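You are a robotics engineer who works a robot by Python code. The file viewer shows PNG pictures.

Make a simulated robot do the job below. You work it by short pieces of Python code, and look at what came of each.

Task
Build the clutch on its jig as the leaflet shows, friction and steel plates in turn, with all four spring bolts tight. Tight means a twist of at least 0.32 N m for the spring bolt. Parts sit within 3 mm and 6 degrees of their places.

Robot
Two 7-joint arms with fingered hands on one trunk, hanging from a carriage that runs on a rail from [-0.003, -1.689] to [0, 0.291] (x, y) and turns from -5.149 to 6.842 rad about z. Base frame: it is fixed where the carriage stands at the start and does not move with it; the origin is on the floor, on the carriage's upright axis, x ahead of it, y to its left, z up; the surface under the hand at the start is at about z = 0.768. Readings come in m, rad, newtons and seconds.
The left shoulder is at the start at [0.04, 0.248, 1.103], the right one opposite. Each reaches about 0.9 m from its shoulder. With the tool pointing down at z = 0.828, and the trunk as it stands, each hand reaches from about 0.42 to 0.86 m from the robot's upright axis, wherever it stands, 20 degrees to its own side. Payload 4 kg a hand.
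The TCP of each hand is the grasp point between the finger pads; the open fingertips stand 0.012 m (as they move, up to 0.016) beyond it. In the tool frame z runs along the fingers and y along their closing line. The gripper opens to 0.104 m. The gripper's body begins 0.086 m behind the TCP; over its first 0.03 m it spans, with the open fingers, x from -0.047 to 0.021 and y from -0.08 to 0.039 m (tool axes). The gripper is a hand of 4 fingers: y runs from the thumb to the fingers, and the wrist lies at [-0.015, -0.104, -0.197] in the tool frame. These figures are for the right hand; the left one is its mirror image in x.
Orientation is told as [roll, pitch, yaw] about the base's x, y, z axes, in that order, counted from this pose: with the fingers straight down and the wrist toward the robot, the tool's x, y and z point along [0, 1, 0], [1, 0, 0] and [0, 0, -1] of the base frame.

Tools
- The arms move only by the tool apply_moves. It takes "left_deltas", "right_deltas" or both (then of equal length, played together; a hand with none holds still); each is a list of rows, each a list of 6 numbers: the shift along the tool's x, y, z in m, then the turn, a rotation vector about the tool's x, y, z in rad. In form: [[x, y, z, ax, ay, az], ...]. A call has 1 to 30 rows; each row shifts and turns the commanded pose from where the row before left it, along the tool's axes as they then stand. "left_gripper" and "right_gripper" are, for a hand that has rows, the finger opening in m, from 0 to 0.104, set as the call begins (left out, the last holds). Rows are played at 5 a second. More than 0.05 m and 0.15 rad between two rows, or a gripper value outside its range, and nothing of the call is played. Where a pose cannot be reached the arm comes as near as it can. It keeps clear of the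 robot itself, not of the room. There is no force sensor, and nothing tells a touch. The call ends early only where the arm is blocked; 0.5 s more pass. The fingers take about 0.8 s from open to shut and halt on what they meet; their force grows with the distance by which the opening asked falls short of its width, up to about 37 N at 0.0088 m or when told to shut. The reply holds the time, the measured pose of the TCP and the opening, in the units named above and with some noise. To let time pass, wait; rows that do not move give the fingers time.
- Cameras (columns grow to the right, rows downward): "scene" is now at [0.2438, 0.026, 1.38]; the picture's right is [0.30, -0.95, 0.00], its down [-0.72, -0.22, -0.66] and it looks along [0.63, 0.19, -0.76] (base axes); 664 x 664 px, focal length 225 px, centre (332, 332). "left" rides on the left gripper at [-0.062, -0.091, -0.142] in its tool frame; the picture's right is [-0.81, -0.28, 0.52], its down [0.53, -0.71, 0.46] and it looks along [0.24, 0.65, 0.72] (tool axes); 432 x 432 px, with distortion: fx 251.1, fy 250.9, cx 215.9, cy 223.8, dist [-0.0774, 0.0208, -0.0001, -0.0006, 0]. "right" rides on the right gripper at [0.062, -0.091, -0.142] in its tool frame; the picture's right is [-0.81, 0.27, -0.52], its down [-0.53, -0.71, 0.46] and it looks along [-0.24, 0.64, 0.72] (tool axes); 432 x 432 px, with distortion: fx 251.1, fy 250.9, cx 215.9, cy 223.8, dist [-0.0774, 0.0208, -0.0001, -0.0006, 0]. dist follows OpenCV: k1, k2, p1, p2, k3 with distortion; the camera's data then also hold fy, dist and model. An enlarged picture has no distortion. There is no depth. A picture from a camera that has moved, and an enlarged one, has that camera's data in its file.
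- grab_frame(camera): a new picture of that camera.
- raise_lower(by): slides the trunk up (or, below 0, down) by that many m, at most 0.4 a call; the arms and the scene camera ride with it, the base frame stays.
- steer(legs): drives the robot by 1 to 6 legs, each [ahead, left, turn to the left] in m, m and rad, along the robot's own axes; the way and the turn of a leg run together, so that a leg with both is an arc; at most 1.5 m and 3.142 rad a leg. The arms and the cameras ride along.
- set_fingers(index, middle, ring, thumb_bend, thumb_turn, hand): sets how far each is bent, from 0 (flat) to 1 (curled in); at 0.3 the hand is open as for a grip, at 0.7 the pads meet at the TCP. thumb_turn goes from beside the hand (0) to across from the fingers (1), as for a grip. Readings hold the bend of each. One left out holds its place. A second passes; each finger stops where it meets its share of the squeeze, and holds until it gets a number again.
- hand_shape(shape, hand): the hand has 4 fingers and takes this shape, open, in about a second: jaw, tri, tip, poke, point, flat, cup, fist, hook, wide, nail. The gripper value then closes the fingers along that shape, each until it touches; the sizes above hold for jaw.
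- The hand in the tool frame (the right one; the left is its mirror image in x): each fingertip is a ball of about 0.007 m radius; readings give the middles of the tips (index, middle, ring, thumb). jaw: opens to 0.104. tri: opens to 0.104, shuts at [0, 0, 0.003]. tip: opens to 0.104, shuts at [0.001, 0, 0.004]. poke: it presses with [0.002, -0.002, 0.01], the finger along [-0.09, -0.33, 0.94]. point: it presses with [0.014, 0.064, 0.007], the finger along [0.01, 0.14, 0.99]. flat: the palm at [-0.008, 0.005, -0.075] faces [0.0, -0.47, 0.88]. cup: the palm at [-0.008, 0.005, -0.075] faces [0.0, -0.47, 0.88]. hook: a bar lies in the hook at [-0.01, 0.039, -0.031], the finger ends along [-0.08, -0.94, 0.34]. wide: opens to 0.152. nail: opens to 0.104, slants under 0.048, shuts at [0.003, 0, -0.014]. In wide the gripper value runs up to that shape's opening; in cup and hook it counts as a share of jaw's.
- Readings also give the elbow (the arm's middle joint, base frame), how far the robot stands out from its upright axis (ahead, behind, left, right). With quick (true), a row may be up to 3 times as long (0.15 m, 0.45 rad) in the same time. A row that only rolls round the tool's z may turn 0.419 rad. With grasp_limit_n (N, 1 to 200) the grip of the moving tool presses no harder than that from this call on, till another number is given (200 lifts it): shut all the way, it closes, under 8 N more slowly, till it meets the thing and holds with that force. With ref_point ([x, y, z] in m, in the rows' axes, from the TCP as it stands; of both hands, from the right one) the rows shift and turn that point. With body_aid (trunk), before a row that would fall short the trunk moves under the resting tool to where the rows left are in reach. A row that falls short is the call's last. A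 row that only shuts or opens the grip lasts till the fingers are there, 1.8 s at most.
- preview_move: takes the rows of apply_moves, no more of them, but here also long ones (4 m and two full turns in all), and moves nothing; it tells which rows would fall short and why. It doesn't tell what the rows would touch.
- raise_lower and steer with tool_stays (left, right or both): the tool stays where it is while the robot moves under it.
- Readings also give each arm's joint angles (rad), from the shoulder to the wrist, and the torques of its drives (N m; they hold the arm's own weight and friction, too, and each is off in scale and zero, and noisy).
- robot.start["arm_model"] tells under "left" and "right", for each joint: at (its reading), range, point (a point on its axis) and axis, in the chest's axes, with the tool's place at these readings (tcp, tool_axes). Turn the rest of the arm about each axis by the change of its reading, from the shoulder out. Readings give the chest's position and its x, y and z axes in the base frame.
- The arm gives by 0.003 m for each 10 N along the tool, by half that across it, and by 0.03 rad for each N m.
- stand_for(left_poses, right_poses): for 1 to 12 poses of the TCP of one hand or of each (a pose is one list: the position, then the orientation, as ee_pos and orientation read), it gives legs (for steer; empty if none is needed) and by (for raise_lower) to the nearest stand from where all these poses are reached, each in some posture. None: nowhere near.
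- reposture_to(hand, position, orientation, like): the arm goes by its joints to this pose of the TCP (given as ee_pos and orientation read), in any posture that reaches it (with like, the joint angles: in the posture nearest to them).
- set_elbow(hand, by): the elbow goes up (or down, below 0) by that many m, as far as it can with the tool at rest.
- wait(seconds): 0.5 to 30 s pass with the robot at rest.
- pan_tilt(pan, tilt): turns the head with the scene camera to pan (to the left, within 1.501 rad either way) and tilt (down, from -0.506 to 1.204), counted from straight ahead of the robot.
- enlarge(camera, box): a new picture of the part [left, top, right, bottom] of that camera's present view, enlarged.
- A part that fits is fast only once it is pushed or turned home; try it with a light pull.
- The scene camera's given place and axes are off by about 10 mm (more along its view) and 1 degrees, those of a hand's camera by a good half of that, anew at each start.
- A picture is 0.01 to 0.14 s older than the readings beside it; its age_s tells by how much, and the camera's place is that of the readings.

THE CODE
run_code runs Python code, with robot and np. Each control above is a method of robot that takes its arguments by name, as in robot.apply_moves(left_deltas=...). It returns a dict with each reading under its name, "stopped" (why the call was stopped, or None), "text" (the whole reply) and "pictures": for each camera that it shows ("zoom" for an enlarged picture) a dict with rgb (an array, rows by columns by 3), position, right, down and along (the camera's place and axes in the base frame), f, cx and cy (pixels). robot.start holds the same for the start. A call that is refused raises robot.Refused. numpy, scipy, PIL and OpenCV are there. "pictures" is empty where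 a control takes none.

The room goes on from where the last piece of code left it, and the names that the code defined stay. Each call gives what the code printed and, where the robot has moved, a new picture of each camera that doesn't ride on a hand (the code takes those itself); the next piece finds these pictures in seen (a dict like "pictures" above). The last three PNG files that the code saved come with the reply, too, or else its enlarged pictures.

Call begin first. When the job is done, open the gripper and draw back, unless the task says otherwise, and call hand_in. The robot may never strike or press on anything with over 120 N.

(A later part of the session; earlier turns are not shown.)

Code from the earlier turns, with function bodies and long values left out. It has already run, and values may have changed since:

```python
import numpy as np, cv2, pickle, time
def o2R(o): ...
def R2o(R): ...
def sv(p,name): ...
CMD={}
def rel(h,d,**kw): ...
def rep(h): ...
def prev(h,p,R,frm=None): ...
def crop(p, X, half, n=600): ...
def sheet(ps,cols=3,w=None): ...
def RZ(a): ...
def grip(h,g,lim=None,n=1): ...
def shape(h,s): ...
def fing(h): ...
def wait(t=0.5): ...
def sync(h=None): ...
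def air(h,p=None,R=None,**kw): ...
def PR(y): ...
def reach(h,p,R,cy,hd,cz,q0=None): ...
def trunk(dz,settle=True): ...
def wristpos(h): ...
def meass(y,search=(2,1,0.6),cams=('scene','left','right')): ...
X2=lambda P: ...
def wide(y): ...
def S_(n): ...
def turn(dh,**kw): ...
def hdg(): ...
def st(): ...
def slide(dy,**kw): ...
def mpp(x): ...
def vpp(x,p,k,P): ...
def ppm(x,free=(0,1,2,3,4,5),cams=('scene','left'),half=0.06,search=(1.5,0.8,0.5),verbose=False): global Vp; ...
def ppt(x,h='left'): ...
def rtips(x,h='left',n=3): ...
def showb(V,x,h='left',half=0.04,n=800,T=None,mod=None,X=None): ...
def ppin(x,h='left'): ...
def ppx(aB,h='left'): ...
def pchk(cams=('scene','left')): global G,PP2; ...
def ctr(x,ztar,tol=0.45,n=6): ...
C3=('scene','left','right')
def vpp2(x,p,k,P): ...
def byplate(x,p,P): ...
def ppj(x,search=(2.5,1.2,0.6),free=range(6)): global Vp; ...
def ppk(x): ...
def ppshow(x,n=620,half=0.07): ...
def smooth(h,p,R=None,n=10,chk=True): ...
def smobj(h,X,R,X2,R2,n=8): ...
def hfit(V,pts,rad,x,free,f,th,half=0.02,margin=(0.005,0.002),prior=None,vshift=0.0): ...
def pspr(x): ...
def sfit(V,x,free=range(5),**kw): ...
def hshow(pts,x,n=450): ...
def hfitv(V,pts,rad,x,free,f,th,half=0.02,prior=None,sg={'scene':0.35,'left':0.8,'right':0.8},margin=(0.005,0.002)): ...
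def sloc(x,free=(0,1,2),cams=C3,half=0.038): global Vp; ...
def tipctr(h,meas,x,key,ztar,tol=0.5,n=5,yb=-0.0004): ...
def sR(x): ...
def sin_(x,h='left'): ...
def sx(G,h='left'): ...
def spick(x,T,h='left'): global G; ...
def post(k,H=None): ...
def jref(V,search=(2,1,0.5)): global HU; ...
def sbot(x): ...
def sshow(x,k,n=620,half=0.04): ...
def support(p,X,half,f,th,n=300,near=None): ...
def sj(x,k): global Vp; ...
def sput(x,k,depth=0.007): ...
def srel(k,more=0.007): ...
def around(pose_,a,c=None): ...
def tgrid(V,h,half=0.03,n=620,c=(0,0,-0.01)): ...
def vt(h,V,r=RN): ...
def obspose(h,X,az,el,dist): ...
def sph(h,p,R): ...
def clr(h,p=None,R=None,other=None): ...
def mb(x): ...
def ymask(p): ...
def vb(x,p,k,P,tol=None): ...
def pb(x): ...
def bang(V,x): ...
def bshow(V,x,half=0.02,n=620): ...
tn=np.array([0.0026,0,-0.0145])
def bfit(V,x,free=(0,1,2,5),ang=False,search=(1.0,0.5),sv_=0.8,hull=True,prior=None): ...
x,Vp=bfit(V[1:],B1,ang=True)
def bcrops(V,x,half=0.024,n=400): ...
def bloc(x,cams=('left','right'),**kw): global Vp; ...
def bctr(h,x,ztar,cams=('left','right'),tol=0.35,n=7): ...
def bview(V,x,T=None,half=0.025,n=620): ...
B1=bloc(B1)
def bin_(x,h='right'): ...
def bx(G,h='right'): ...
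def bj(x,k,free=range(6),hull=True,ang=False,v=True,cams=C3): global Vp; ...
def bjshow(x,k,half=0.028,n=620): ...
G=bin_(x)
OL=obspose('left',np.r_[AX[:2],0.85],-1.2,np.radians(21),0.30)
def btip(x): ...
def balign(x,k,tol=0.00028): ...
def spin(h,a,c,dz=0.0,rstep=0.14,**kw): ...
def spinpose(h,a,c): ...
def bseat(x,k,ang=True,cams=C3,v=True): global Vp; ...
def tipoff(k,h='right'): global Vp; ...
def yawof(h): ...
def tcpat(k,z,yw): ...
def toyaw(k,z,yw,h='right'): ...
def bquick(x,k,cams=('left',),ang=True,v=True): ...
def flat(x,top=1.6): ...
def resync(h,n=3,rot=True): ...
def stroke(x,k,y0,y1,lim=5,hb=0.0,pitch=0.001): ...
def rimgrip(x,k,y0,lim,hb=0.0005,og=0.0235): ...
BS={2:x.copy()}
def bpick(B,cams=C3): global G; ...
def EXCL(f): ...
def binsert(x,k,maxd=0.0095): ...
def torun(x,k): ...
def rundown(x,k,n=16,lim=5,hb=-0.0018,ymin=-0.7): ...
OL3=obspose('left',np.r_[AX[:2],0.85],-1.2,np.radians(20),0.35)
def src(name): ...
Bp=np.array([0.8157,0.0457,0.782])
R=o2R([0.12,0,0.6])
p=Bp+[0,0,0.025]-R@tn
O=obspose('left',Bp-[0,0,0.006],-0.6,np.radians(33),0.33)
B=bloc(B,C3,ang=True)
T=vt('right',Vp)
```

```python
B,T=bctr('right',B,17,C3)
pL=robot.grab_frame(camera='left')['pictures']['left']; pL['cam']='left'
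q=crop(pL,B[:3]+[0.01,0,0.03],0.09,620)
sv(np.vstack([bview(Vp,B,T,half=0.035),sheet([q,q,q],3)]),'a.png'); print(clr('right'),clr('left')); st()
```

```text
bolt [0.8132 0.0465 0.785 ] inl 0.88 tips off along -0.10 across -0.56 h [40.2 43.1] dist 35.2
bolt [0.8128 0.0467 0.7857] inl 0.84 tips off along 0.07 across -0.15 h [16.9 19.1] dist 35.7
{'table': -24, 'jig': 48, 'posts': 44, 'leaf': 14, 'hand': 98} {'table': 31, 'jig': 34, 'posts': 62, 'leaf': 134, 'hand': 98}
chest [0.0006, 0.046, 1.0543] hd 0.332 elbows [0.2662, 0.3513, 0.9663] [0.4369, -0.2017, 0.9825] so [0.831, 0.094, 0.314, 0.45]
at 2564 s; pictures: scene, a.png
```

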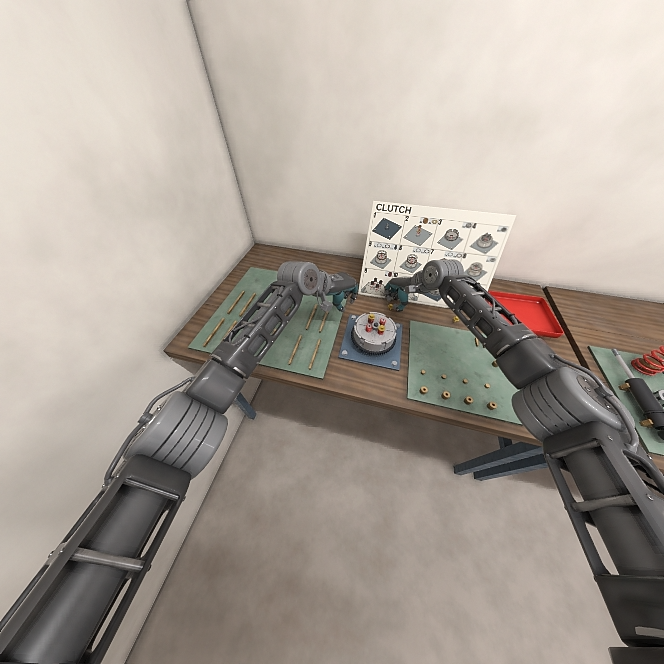

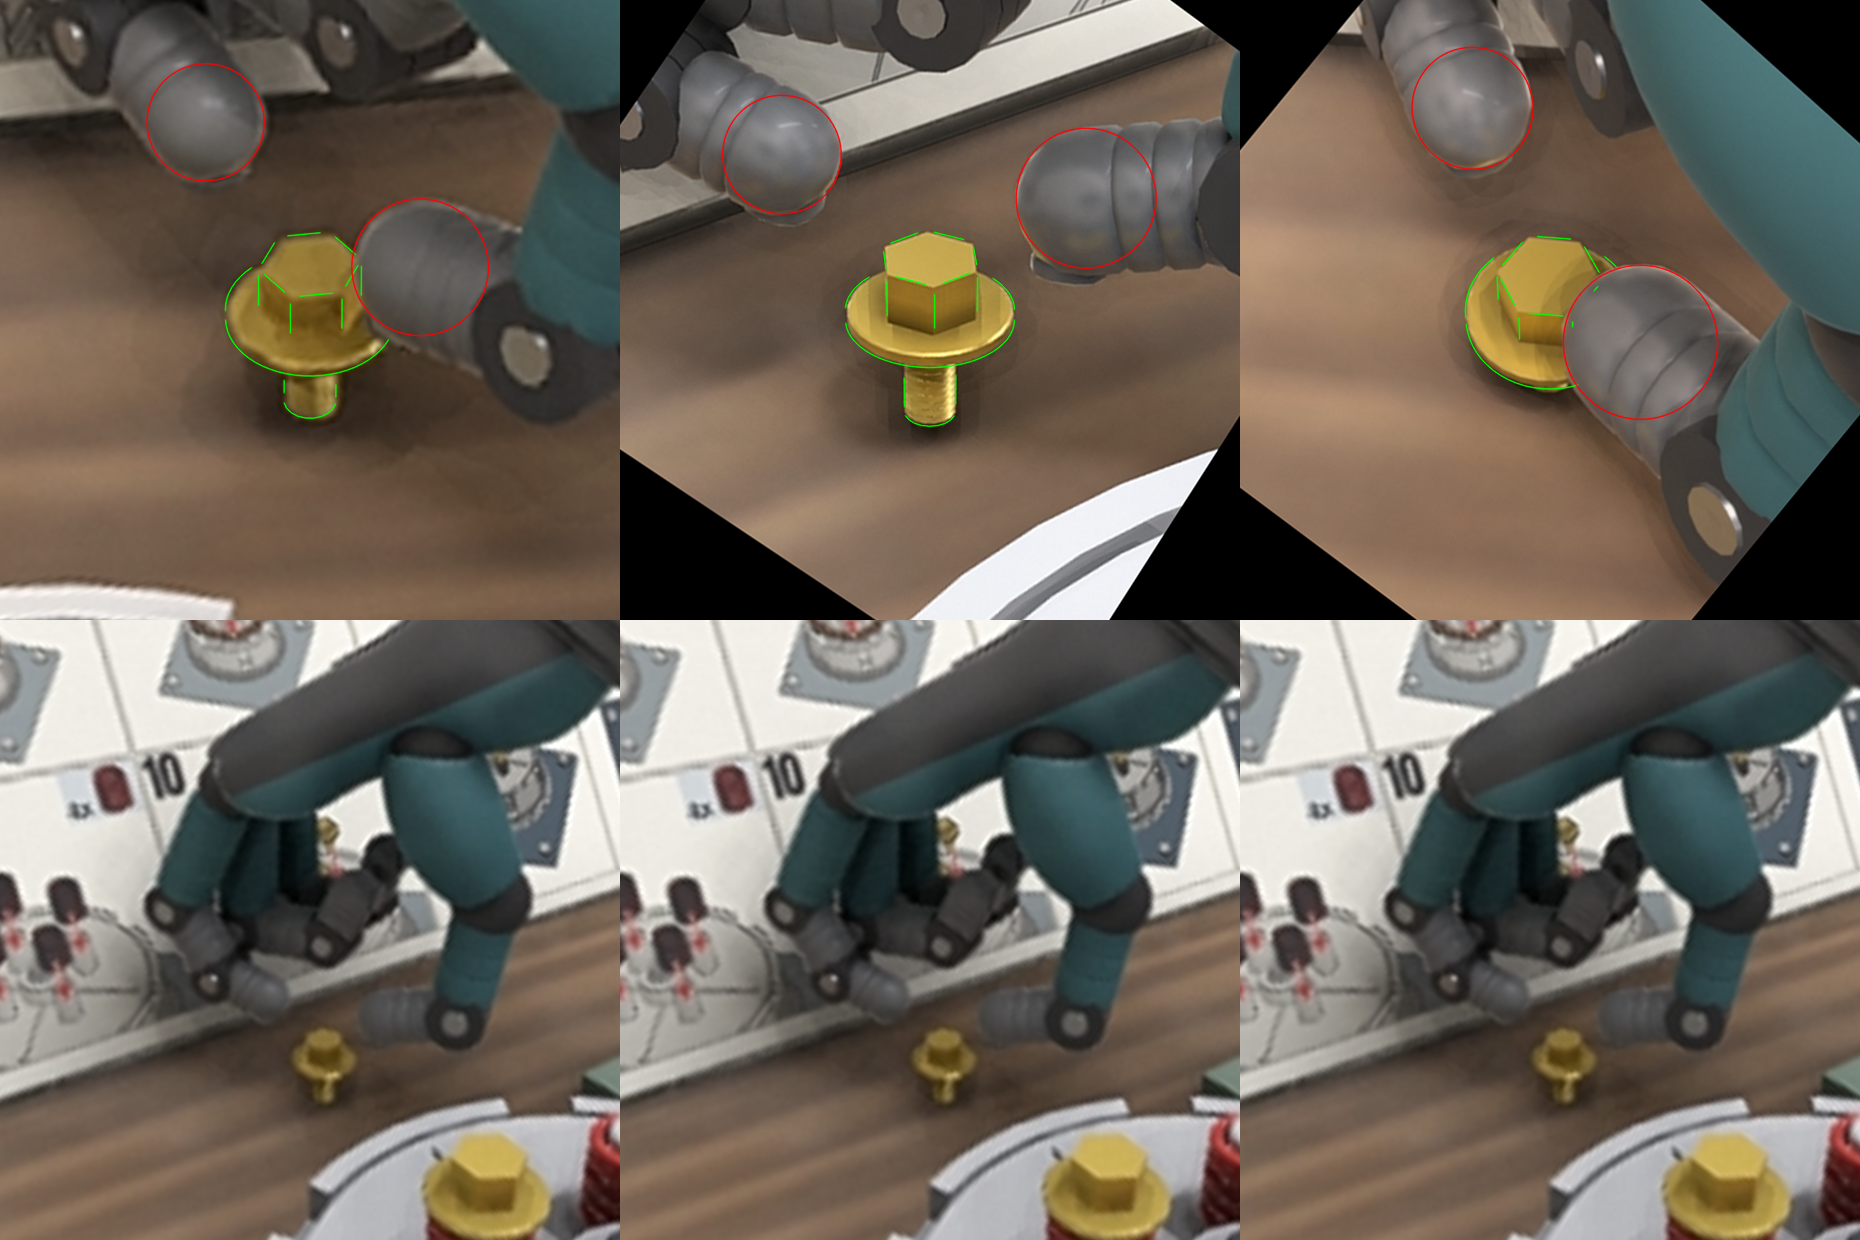

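```python
x,ok=bpick(B,C3); print(ok)
```

```text
bolt [0.8128 0.0467 0.7854] inl 0.86 tips off along -0.03 across -0.24 h [17.  19.1] dist 35.7
[[0.1, 17.5, -9.8], [-1.5, -16.1, -8.8]]
[[-0.9, 16.7, -2.7], [-0.9, -17.3, -6.1]]
[ 0.8124  0.0463  0.7858  0.0097  0.0673 -0.034 ] 0.83
[ 0.813   0.0464  0.7882  0.0097  0.0651 -0.0593] 0.85
right nail gap 0.013 bend [0.73, 0.98, 1.0, 0.5, 1.0] tips mm [[2.9, 14.3, -12.6], [-9.0, -4.4, -53.6], [-25.1, -5.2, -61.7], [3.2, -14.9, -15.4]]
[  4.8  -2.  -17.5]
True
at 2570 s; pictures: scene, a.png
```

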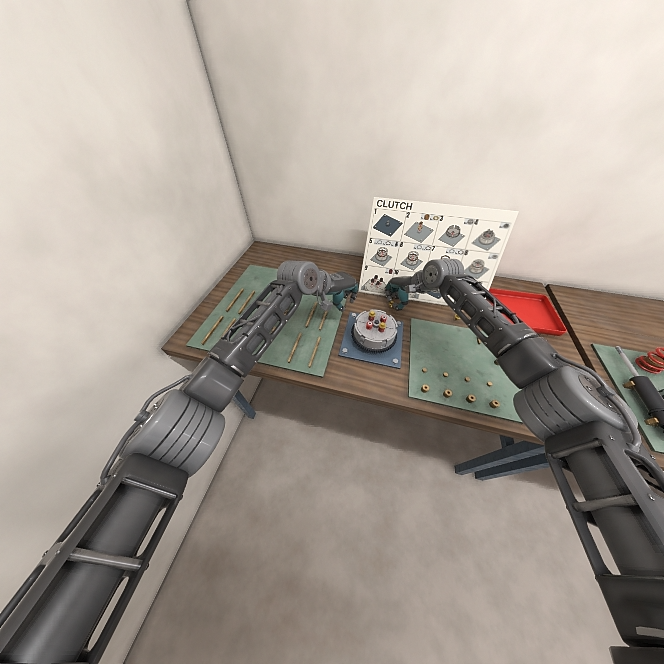

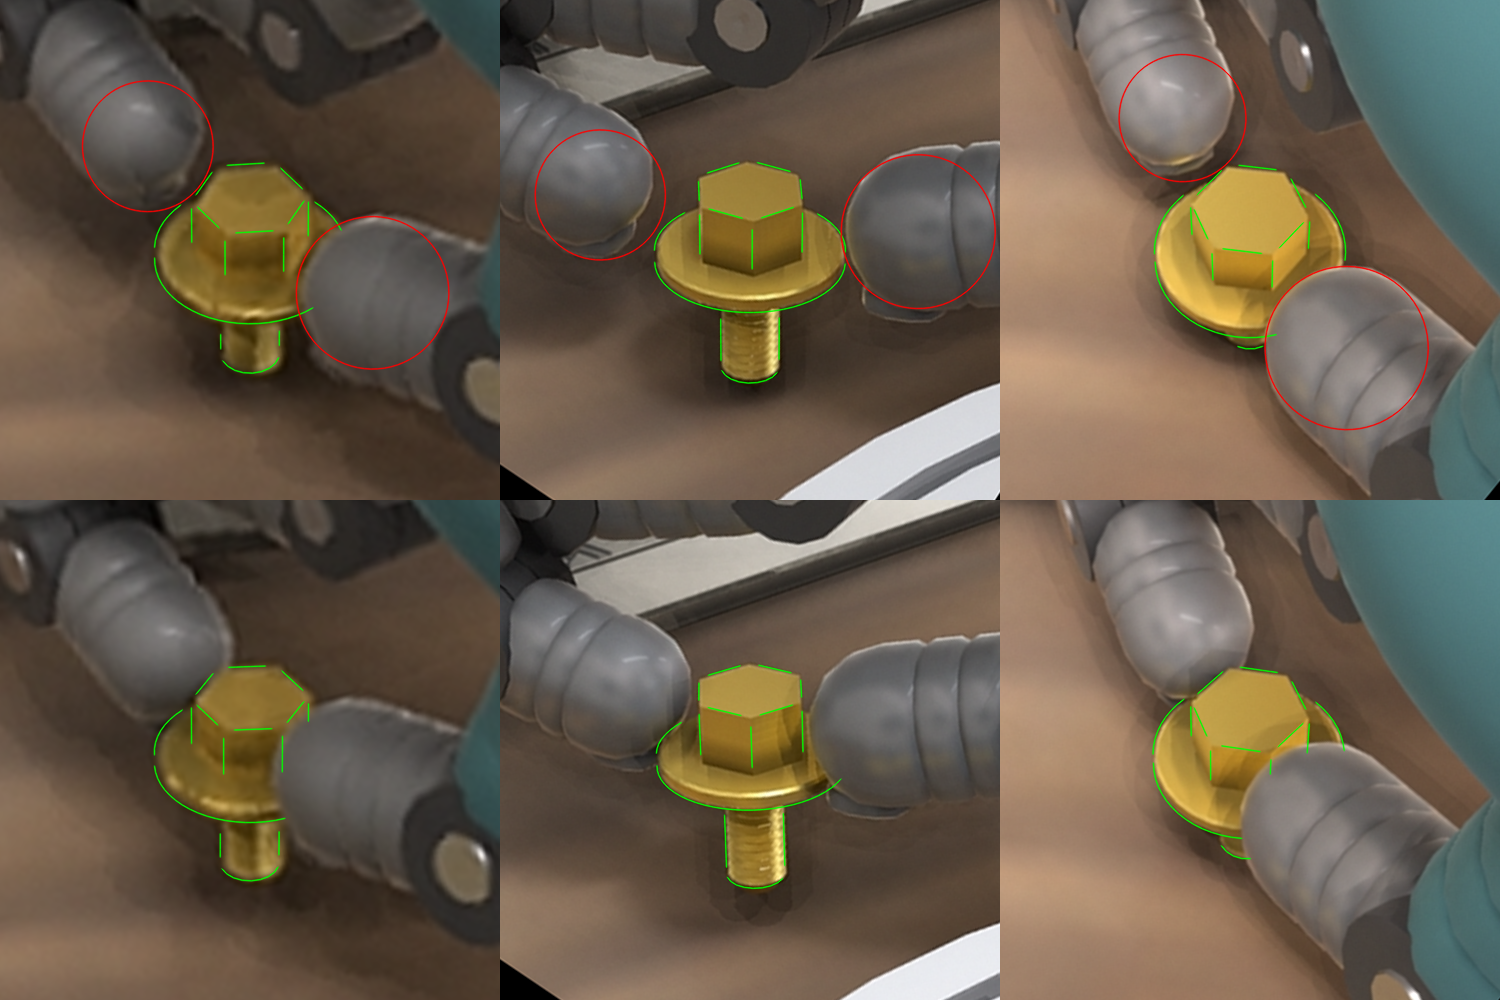

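```python
trunk(0.04); sync(); print(CMD['right'][0],CMD['left'][0])
air('left',CMD['left'][0]+[-0.02,0.04,0.03],None,v=False); air('left',OL[0],OL[1])
smooth('right',[CMD['right'][0][0]-0.01,CMD['right'][0][1],0.89]); wait(); fing('right')
k=KCUR=3; x=bx(G); dyaw=0.745-yawof('right'); print('dyaw',dyaw,x[:6])
smobj('right',x[:3],PR(x),post(k)+[0,0,0.0405],RZ(x[5]+dyaw),n=14); wait(); rep('right'); st(); print(clr('right'),clr('left'))
x=bj(bx(G),k); sv(bjshow(x,k,half=0.04),'a.png')
```

```text
[0.8155 0.0456 0.8088] [0.7228 0.1853 0.8688]
left p [0.6751 0.2382 0.8723] o [-0.003 -0.449 -1.185] err mm [ 1.1 -0.1  2.5] rad [0.003 0.004 0.014] gap 0.0218
right nail gap 0.0129 bend [0.73, 0.98, 1.0, 0.5, 1.0] tips mm [[2.9, 14.3, -12.6], [-9.1, -3.2, -54.7], [-25.1, -5.2, -61.7], [2.1, -15.5, -14.1]]
dyaw 0.1479999999999999 [ 0.8006  0.047   0.9093  0.0092  0.0674 -0.0563]
right p [0.6881 0.0701 0.8681] o [ 0.077 -0.052  0.747] err mm [ 0.2 -0.6  1. ] rad [0.006 0.002 0.001] gap 0.0126
chest [0.0005, 0.0463, 1.0826] hd 0.332 elbows [0.2749, 0.3515, 1.0463] [0.4128, -0.3101, 1.0239] so [0.749, 0.094, 0.31, 0.547]
{'table': 62, 'jig': 22, 'posts': -11, 'leaf': 173, 'hand': 102} {'table': 58, 'jig': 68, 'posts': 88, 'leaf': 200, 'hand': 102}
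tip-post mm [ 4.93 -0.64 16.03] tilt [ 0.074 -0.047] ang 0.107 inl 0.81 n 277 ref 0.94 hub -0.042 gap 0.0126
at 2582 s; pictures: scene, a.png
```

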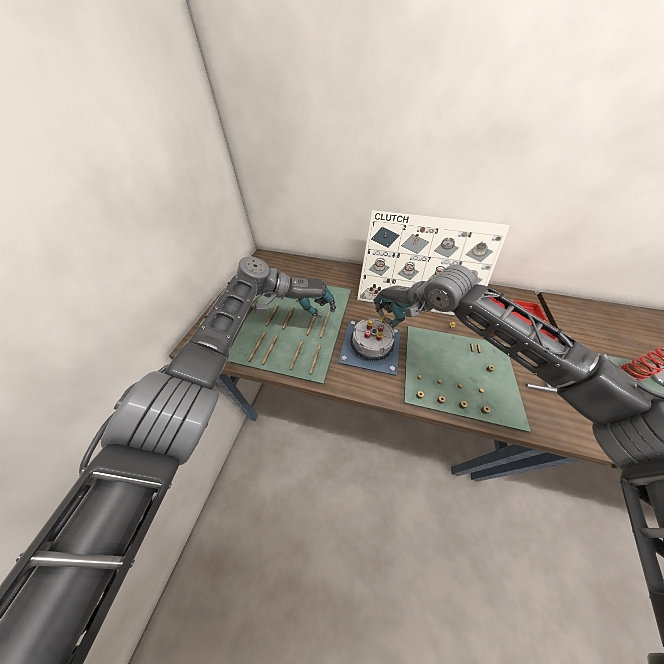

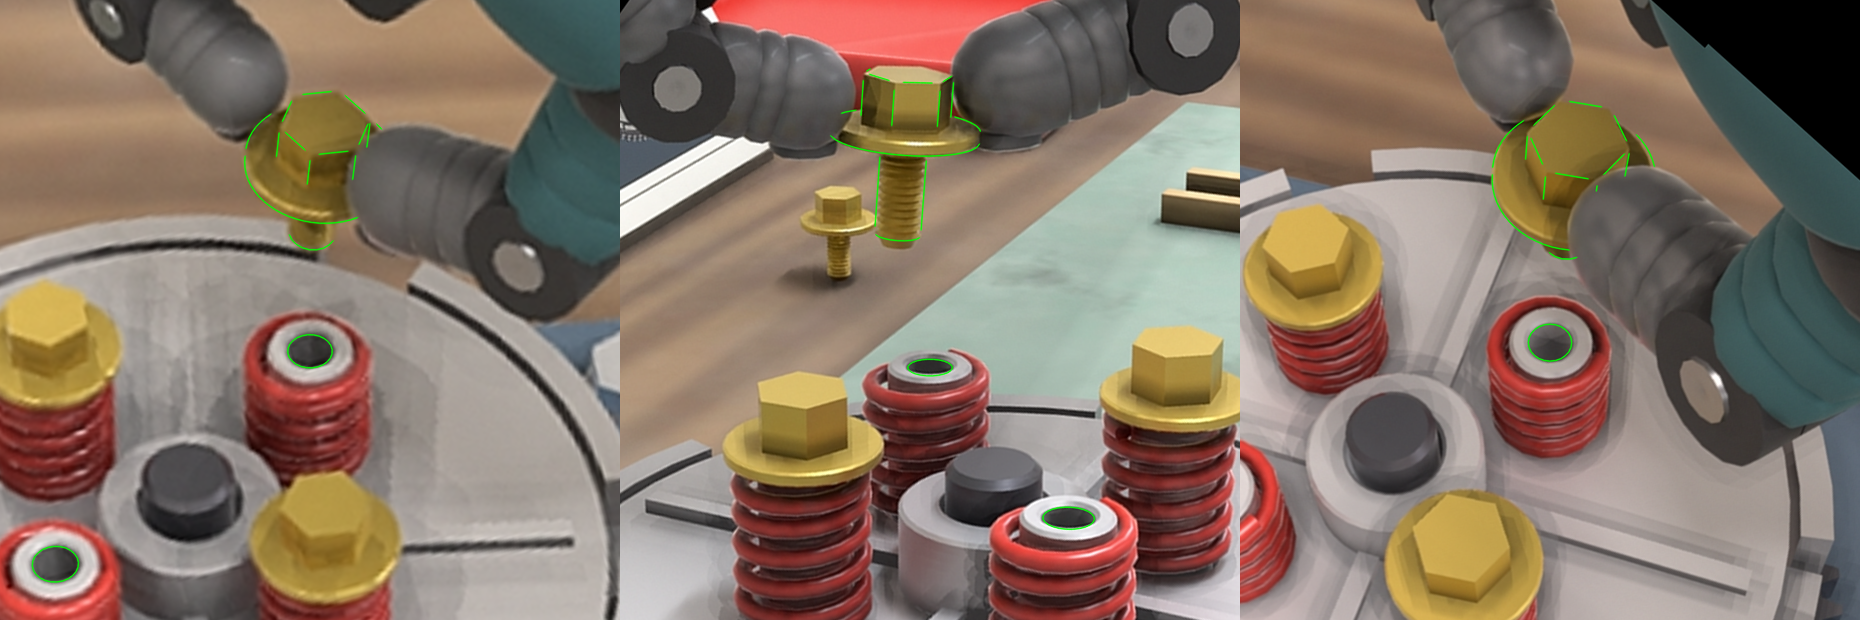

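```python
x,dep=binsert(x,k); print('dep',dep)
```

```text
tip-post mm [ 0.08 -0.13  2.32] tilt [-0.034  0.033] ang 0.074 inl 0.78 n 283 ref 0.88 hub -0.046 gap 0.0124
tip-post mm [-0.35 -0.23  3.18] tilt [-0.005  0.009] ang 0.086 inl 0.83 n 277 ref 0.91 hub -0.046 gap 0.0122
tip-post mm [ 1.34 -0.63  4.31] tilt [-0.008 -0.005] ang 0.110 inl 0.80 n 268 ref 0.86 hub -0.041 gap 0.0122
tip-post mm [-0.43 -0.39  3.25] tilt [-0.008  0.009] ang 0.088 inl 0.82 n 281 ref 0.92 hub -0.044 gap 0.0122
tip-post mm [-0.46  0.06  4.61] tilt [-0.009  0.004] ang 0.087 inl 0.80 n 285 ref 0.92 hub -0.045 gap 0.0122
tip-post mm [-0.54 -0.18  3.41] tilt [-0.012  0.007] ang 0.087 inl 0.82 n 277 ref 0.91 hub -0.044 gap 0.0122
tip-post mm [-0.52 -0.09  4.44] tilt [-0.007  0.004] ang 0.075 inl 0.80 n 282 ref 0.92 hub -0.044 gap 0.0122
tip-post mm [-0.59 -0.21  3.29] tilt [-0.013  0.01 ] ang 0.087 inl 0.83 n 282 ref 0.92 hub -0.044 gap 0.0122
tip-post mm [-0.56 -0.09  4.29] tilt [-0.008  0.008] ang 0.096 inl 0.84 n 281 ref 0.92 hub -0.043 gap 0.0122
tip-post mm [0.36 0.28 3.16] tilt [-0.006  0.008] ang 0.091 inl 0.83 n 284 ref 0.91 hub -0.044 gap 0.0122
tip-post mm [0.51 0.01 5.03] tilt [-0.011  0.003] ang 0.081 inl 0.82 n 283 ref 0.92 hub -0.044 gap 0.0122
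tip-post mm [0.35 0.03 3.9 ] tilt [-0.011  0.009] ang 0.086 inl 0.84 n 282 ref 0.91 hub -0.044 gap 0.0122
aligned after 10 e mm [0.4  0.08]
tip-post mm [ 0.01  0.18 -0.74] tilt [-0.009  0.014] ang 0.104 inl 0.82 n 254 ref 0.89 hub -0.040 gap 0.0122
F [-0.31  0.23 -0.13]
tip-post mm [-0.3   0.1  -1.95] tilt [-0.014  0.033] ang 0.105 inl 0.78 n 197 ref 0.86 hub -0.039 gap 0.0124
F [-0.35 -0.11  0.15]
tip-post mm [ 0.01  0.19 -2.67] tilt [-0.012  0.013] ang 0.081 inl 0.83 n 258 ref 0.89 hub -0.043 gap 0.0122
F [-0.23 -0.36 -0.06]
tip-post mm [-0.02  0.08 -6.15] tilt [-0.018  0.018] ang 0.090 inl 0.83 n 248 ref 0.88 hub -0.045 gap 0.0122
F [-0.2  -0.23 -0.19]
tip-post mm [-0.28  0.08 -8.25] tilt [-0.007  0.029] ang 0.097 inl 0.85 n 242 ref 0.89 hub -0.041 gap 0.0122
F [-0.34 -0.4  -0.1 ]
tip-post mm [-0.19  0.3  -9.01] tilt [0.011 0.006] ang 0.126 inl 0.75 n 219 ref 0.80 hub -0.039 gap 0.0124
F [-0.22 -0.92  0.63]
tip-post mm [-0.29  0.32 -9.  ] tilt [0.013 0.009] ang 0.129 inl 0.79 n 214 ref 0.81 hub -0.038 gap 0.0124
F [-0.26 -0.6   0.5 ]
dep 0.00900211759156011
at 2612 s; pictures: scene, a.png
```

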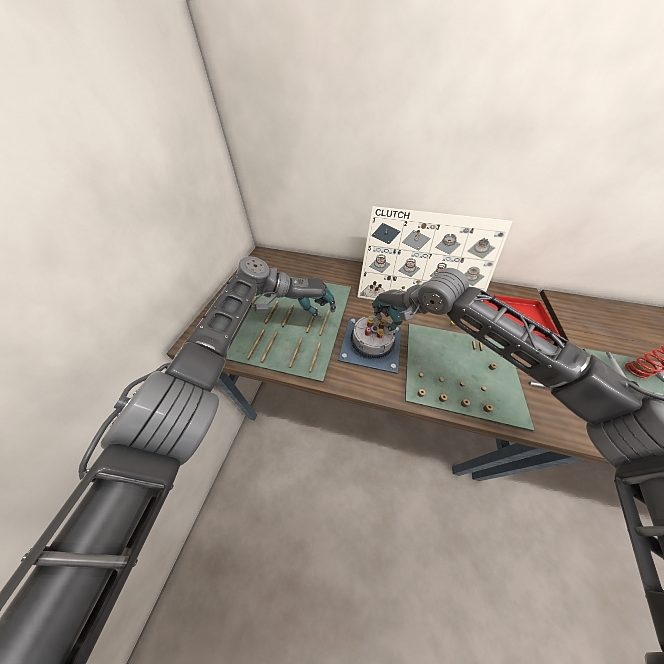

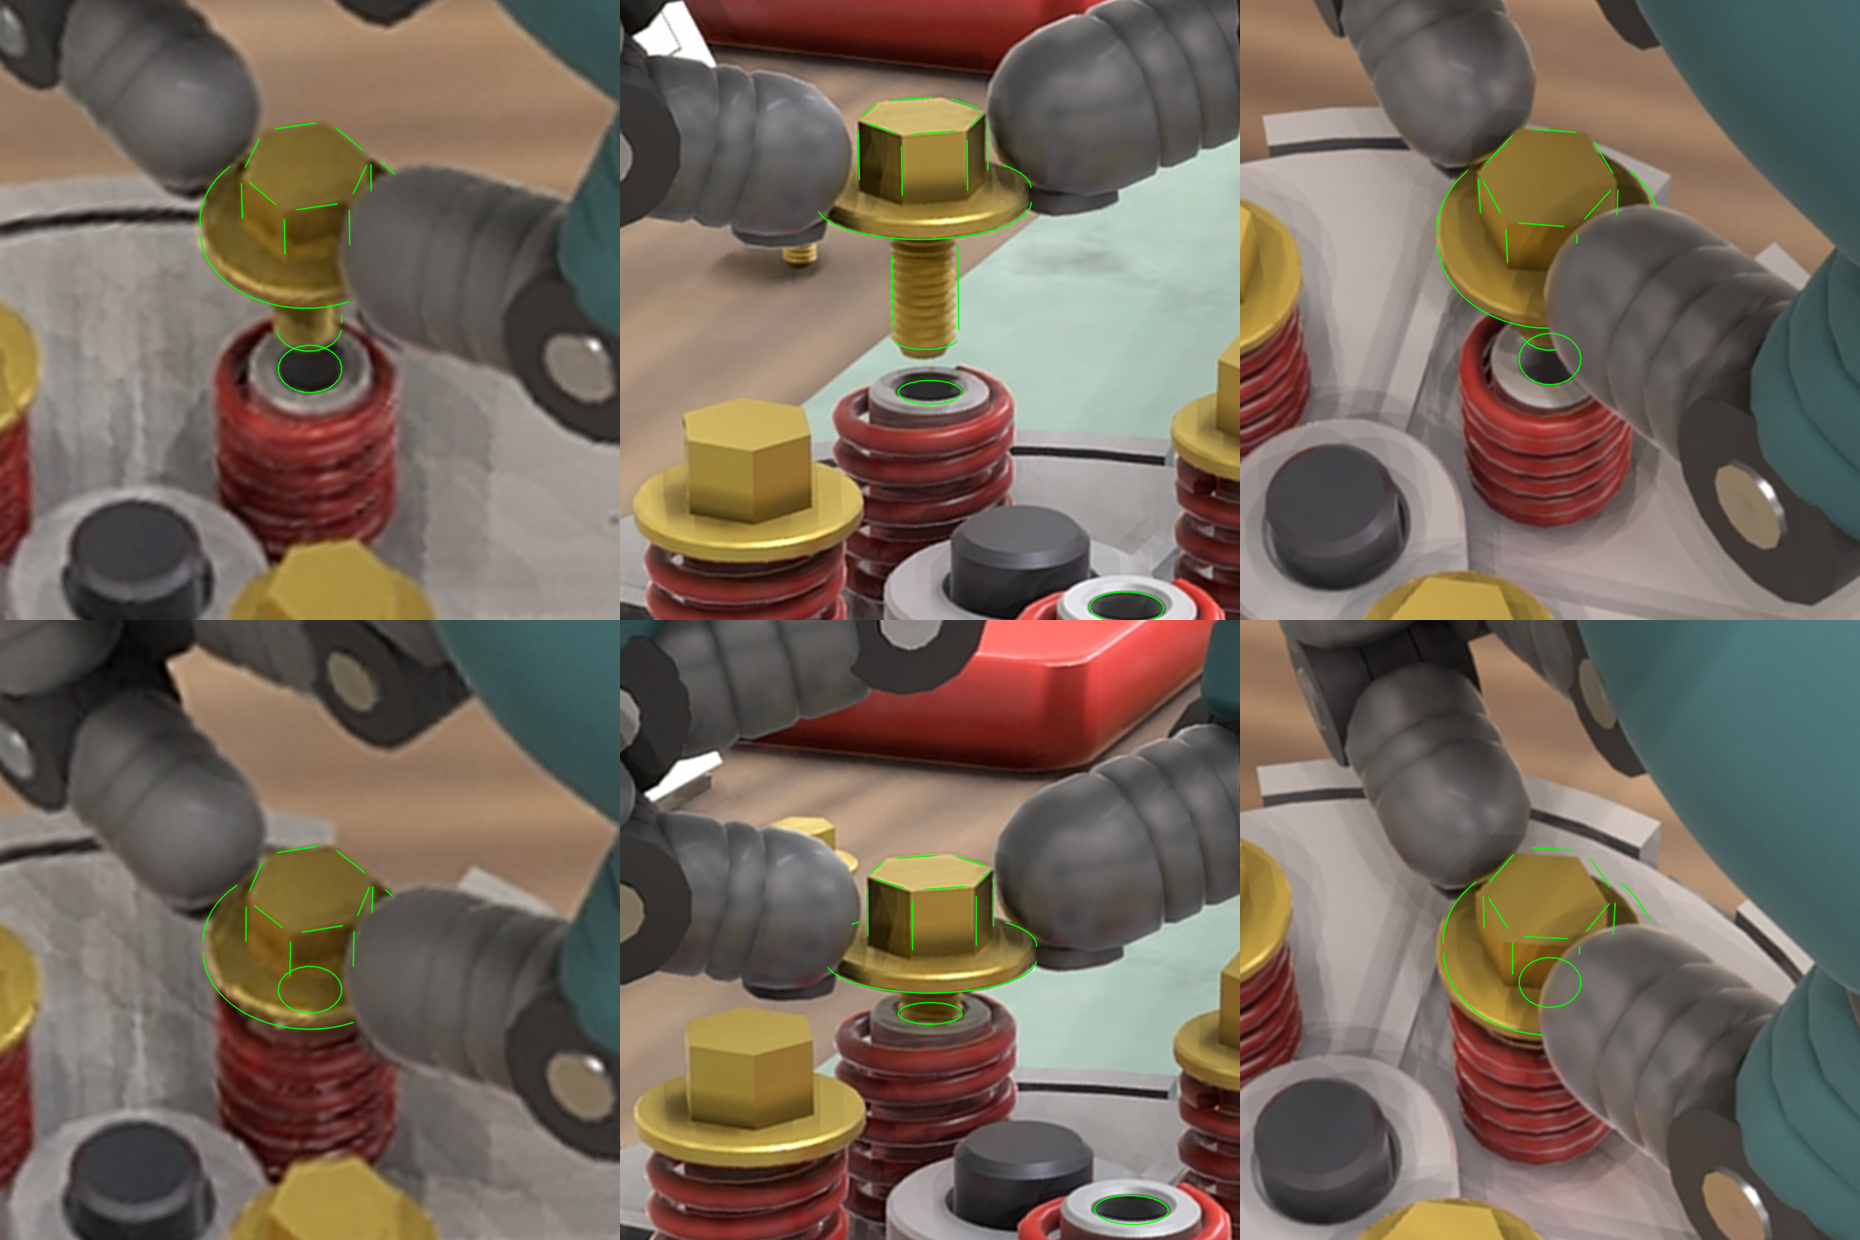

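```python
air('left',OL3[0],OL3[1],v=False); x=torun(x,k); st(); x=rundown(x,k,n=4)
```

```text
top 0.85904 gap to post mm 5.06 ang 0.102 inl 0.86 n 299 ref 0.91 hub -0.042
chest [0.0002, 0.0462, 1.0909] hd 0.332 elbows [0.2539, 0.4092, 1.0177] [0.4166, -0.2873, 1.0235] so [0.751, 0.094, 0.337, 0.529]
gap 4.65 slip 0.07 inl 0.82 W [-1.44  0.64  1.99 -0.08 -0.05 -0.07] g 0.0092 0.0066 drift [0.7 0.9 0.3] er [ 0.  -0.4 -1. ] cz 1.091 el 1.0262 t 2633
gap 4.33 slip 0.21 inl 0.89 W [-0.47 -0.25  1.   -0.01 -0.03 -0.  ] g 0.0115 0.0119 drift [ 0.8 -1.5 -0.1] er [-1.5  1.  -0.2] cz 1.0882 el 1.0289 t 2646
gap 4.12 slip 0.10 inl 0.80 W [0.96 1.35 1.72 0.   0.01 0.02] g 0.0067 0.0078 drift [0.4 0.4 0.9] er [-0.5 -0.2 -0.6] cz 1.0864 el 1.0299 t 2657
gap 3.82 slip 0.13 inl 0.84 W [-2.11  0.34  3.29 -0.15 -0.05 -0.03] g 0.0065 0.0049 drift [-0.2  0.5  0.3] er [ 0.7 -0.2  0.3] cz 1.093 el 1.0355 t 2669
at 2669 s; pictures: scene, b.png, a.png
```

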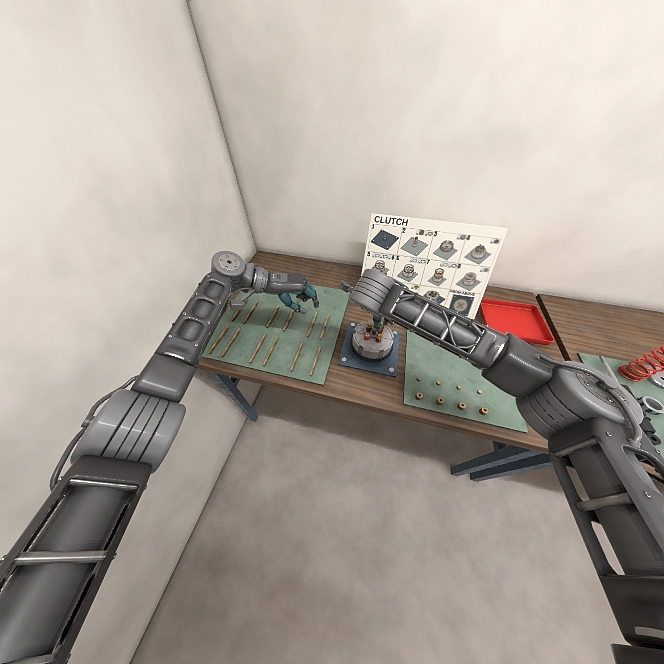

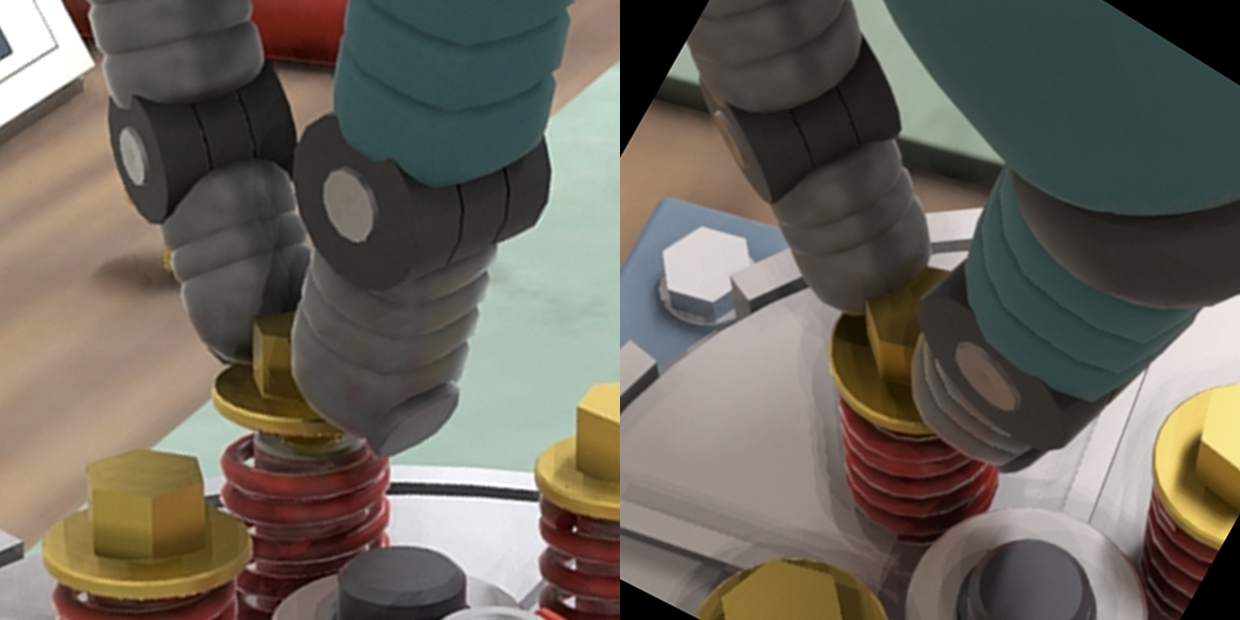

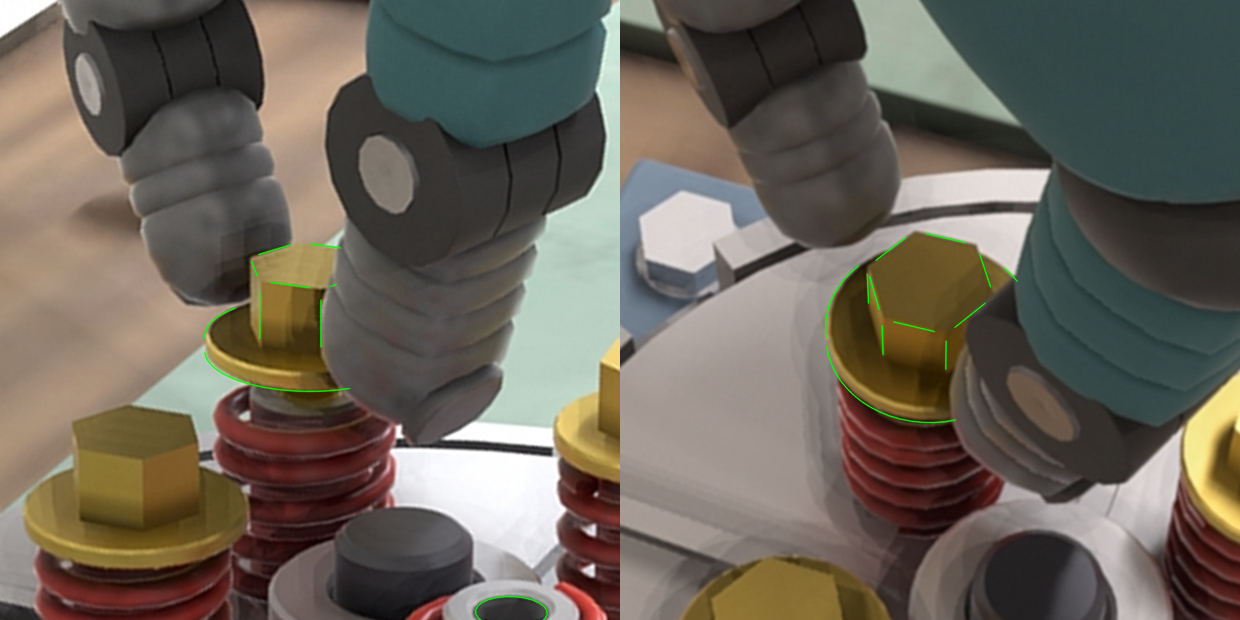

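```python
x=rundown(x,k,n=12)
```

```text
gap 3.48 slip 0.10 inl 0.88 W [ 0.4  -0.23  2.2  -0.05  0.01  0.01] g 0.0015 0.0029 drift [-0.5 -1.3  0.8] er [-0.1  0.2  0.2] cz 1.0928 el 1.0413 t 2682
gap 3.33 slip -0.05 inl 0.89 W [ 0.83 -1.01  2.43  0.08  0.06  0.02] g 0.0042 0.0028 drift [ 0.   0.4 -0.8] er [-0.2  0.8  0.4] cz 1.0896 el 1.0417 t 2693
gap 3.07 slip 0.14 inl 0.60 W [-1.11  0.56  1.61 -0.11 -0.09 -0.05] g 0.0097 0.009 drift [-1.6  0.3  0.1] er [ 0.  -1.1 -0.4] cz 1.0905 el 1.0435 t 2705
gap 2.74 slip 0.26 inl 0.73 W [-0.83  1.1   0.5  -0.16 -0.06 -0.07] g 0.0119 0.011 drift [-0.6 -1.2  2.1] er [ 0.2  0.7 -0.9] cz 1.092 el 1.054 t 2718
gap 2.43 slip 0.08 inl 0.63 W [-0.55 -0.66  3.06  0.02  0.06  0.02] g 0.0109 0.0091 drift [-0.1 -0.3  0.1] er [-1.1  0.2 -0.6] cz 1.0884 el 1.0528 t 2728
gap 2.05 slip 0.08 inl 0.69 W [-0.82  1.25  1.49  0.05  0.04  0.04] g 0.0115 0.0095 drift [-0.7  0.7 -1.7] er [ 0.7 -0.9  0.3] cz 1.0941 el 1.0624 t 2741
gap 1.72 slip 0.24 inl 0.64 W [-1.89 -1.33  2.51  0.07 -0.06  0.01] g 0.0086 0.0049 drift [1.3 0.3 0.6] er [ 0.6  1.2 -1.6] cz 1.0956 el 1.0624 t 2753
gap 1.48 slip 0.13 inl 0.80 W [-0.49 -0.13  1.68 -0.07 -0.07 -0.04] g 0.0067 0.0074 drift [1.1 0.2 0.1] er [-1.5  0.4  0.1] cz 1.0925 el 1.0634 t 2764
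gap 1.31 slip 0.05 inl 0.69 W [-0.18 -0.46  1.53  0.09 -0.01  0.05] g 0.0104 0.0104 drift [-1.   0.7 -0. ] er [ 0.5 -0.2 -1.3] cz 1.096 el 1.0706 t 2777
gap 0.91 slip 0.22 inl 0.79 W [-0.42  0.43  2.33  0.   -0.01 -0.01] g 0.0112 0.0078 drift [0.9 0.4 1.4] er [ 0.1 -0.5 -1.7] cz 1.0959 el 1.0838 t 2789
gap 0.94 slip 0.24 inl 0.85 W [-0.49 -1.4   2.29  0.07 -0.03  0.05] g 0.0093 0.009 drift [ 0.1 -0.8 -0.9] er [-0.8  0.6 -0.1] cz 1.0979 el 1.0754 t 2800
at 2800 s; pictures: scene, b.png, a.png
```

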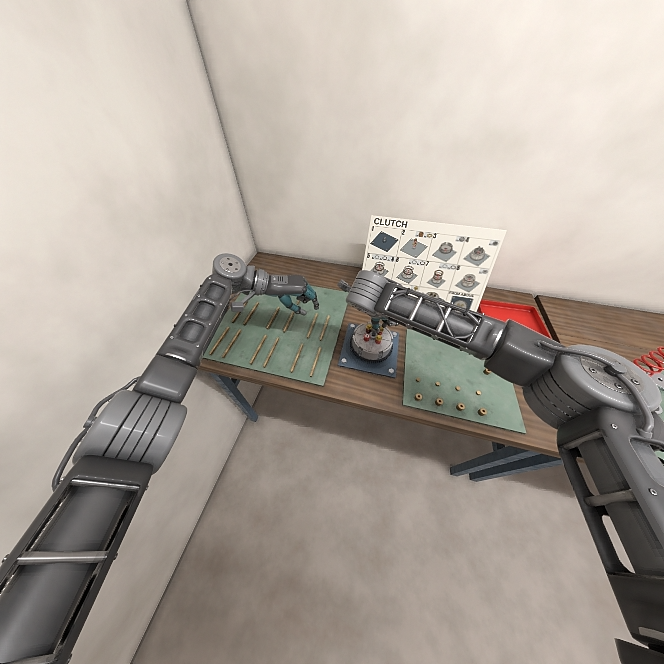

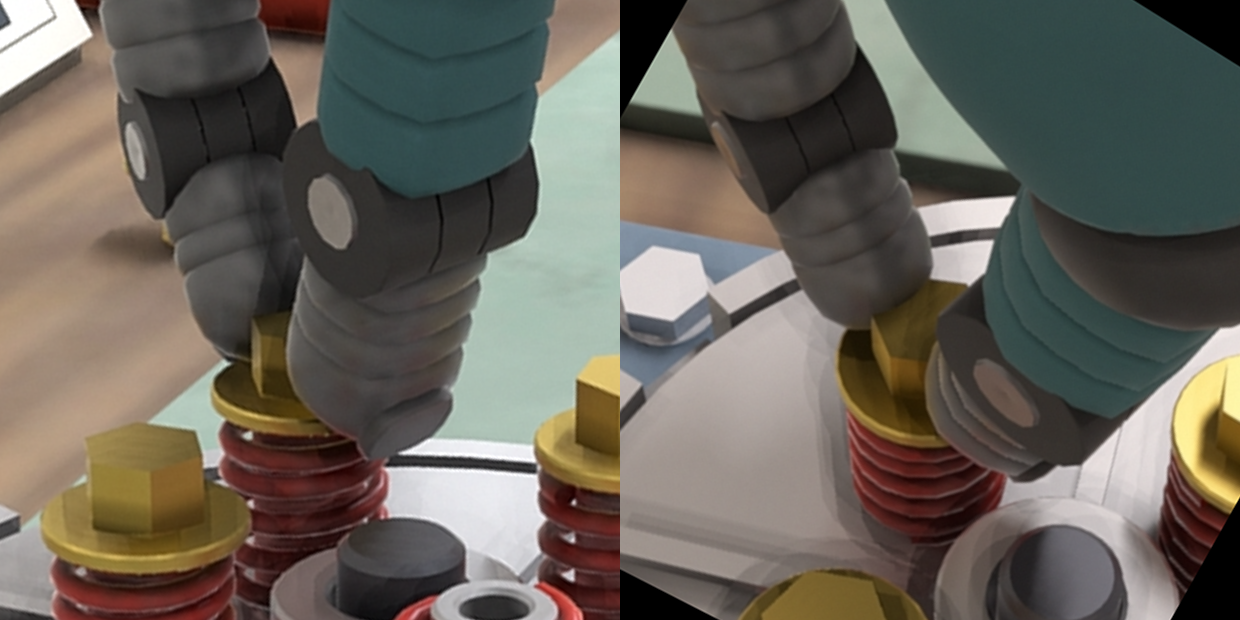

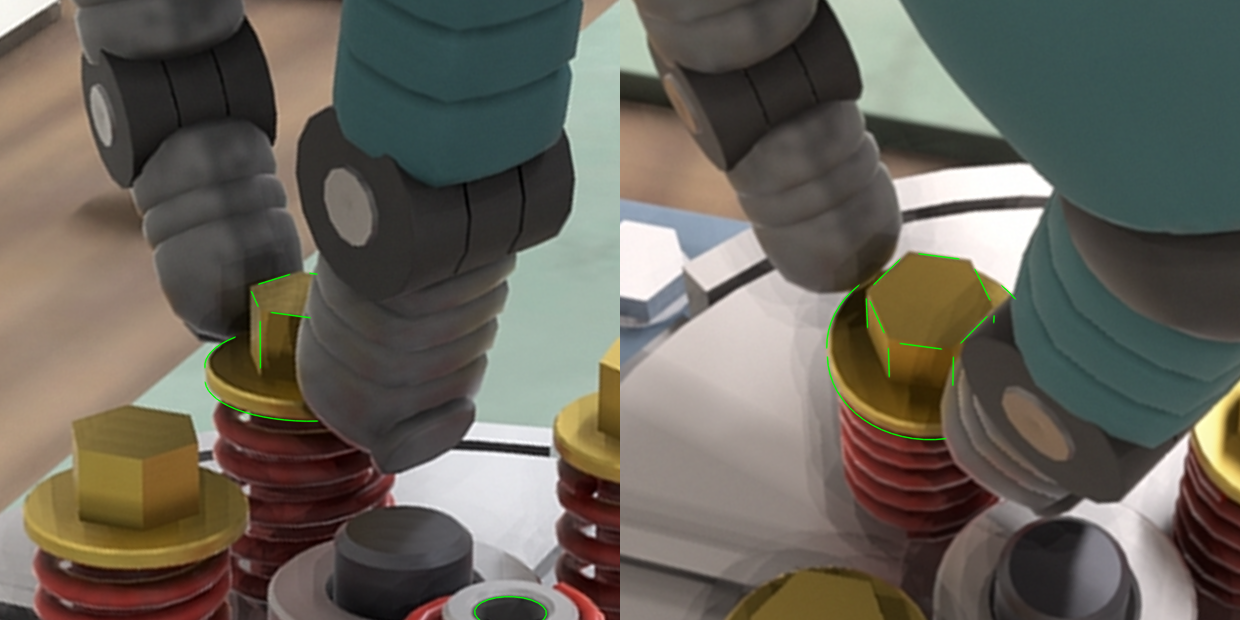

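```python
rel('right',[0,0,0.03],v=False); toyaw(3,0.905,0.5); wait(); sync(); shape('right','nail'); grip('right',0.021,200); wait(); st()
BS[3]=bseat(BS[3],3)
Bp=np.array([0.8115,-0.1688,0.782])
for yw in (0.6,0.9):
  R=o2R([0.12,0,yw]); p=Bp+[0,0,0.025]-R@tn
  print('yaw',yw,clr('right',p,R))
  for cy,hd in((0.046,0.332),(-0.05,0.2),(-0.1,0.2),(-0.15,0.3),(-0.15,0.15)):
    q,e=reach('right',p,R,cy,hd,1.07); s='   %.2f %.2f R q4 %.2f e %.4f'%(cy,hd,q[3],e)
    for az,el,d in((-0.45,35,0.33),(-0.65,35,0.33),(-0.65,40,0.38)):
        O=obspose('left',Bp-[0,0,0.006],az,np.radians(el),d); q,e=reach('left',O[0],O[1],cy,hd,1.07); s+=' | L q4 %.2f e %.3f'%(q[3],e)
    print(s)
R=o2R([0.12,0,0.6]); p=Bp+[0,0,0.025]-R@tn
for az,el,d in((-0.3,33,0.33),(-0.45,35,0.33),(-0.65,35,0.33),(-0.65,40,0.38)):
    O=obspose('left',Bp-[0,0,0.006],az,np.radians(el),d); print(az,el,O[0].round(3),clr('left',O[0]-[0,0,0.016],O[1],other=(p,R)))
```

```text
chest [0.0007, 0.0452, 1.0923] hd 0.332 elbows [0.2534, 0.4093, 1.0179] [0.4227, -0.2975, 1.0858] so [0.751, 0.094, 0.336, 0.533]
top 0.85493 gap to post mm 0.94 ang -25.597 inl 0.91 n 293 ref 0.94 hub -0.031
yaw 0.6 {'table': -12, 'jig': 207, 'posts': 224, 'leaf': 27, 'hand': 409}
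   0.05 0.33 R q4 0.86 e 0.0000 | L q4 0.46 e 0.111 | L q4 0.29 e 0.204 | L q4 0.20 e 0.100
   -0.05 0.20 R q4 0.59 e 0.0000 | L q4 1.04 e 0.000 | L q4 0.78 e 0.000 | L q4 0.93 e 0.000
   -0.10 0.20 R q4 0.53 e 0.0000 | L q4 1.13 e 0.000 | L q4 0.85 e 0.000 | L q4 0.99 e 0.000
   -0.15 0.30 R q4 0.75 e 0.0000 | L q4 1.01 e 0.000 | L q4 0.64 e 0.000 | L q4 0.81 e 0.000
   -0.15 0.15 R q4 0.11 e 0.0159 | L q4 1.25 e 0.000 | L q4 0.99 e 0.000 | L q4 1.10 e 0.000
yaw 0.9 {'table': -12, 'jig': 206, 'posts': 239, 'leaf': 29, 'hand': 422}
   0.05 0.33 R q4 0.48 e 0.0000 | L q4 0.46 e 0.111 | L q4 0.29 e 0.204 | L q4 0.20 e 0.100
   -0.05 0.20 R q4 0.46 e 0.0194 | L q4 1.04 e 0.000 | L q4 0.78 e 0.000 | L q4 0.93 e 0.000
   -0.10 0.20 R q4 0.46 e 0.0227 | L q4 1.13 e 0.000 | L q4 0.85 e 0.000 | L q4 0.99 e 0.000
   -0.15 0.30 R q4 0.26 e 0.0001 | L q4 1.01 e 0.000 | L q4 0.64 e 0.000 | L q4 0.81 e 0.000
   -0.15 0.15 R q4 0.46 e 0.0454 | L q4 1.25 e 0.000 | L q4 0.99 e 0.000 | L q4 1.10 e 0.000
-0.3 33 [ 0.683 -0.064  0.84 ] {'table': 15, 'jig': 53, 'posts': 60, 'leaf': 162, 'hand': 80}
-0.45 35 [ 0.702 -0.047  0.845] {'table': 21, 'jig': 40, 'posts': 46, 'leaf': 149, 'hand': 90}
-0.65 35 [ 0.728 -0.028  0.845] {'table': 21, 'jig': 21, 'posts': 29, 'leaf': 127, 'hand': 101}
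-0.65 40 [ 0.703 -0.008  0.89 ] {'table': 68, 'jig': 33, 'posts': 34, 'leaf': 170, 'hand': 111}
at 2807 s; pictures: scene, 10887_zoom.png, 10888_zoom.png, 10889_zoom.png
```

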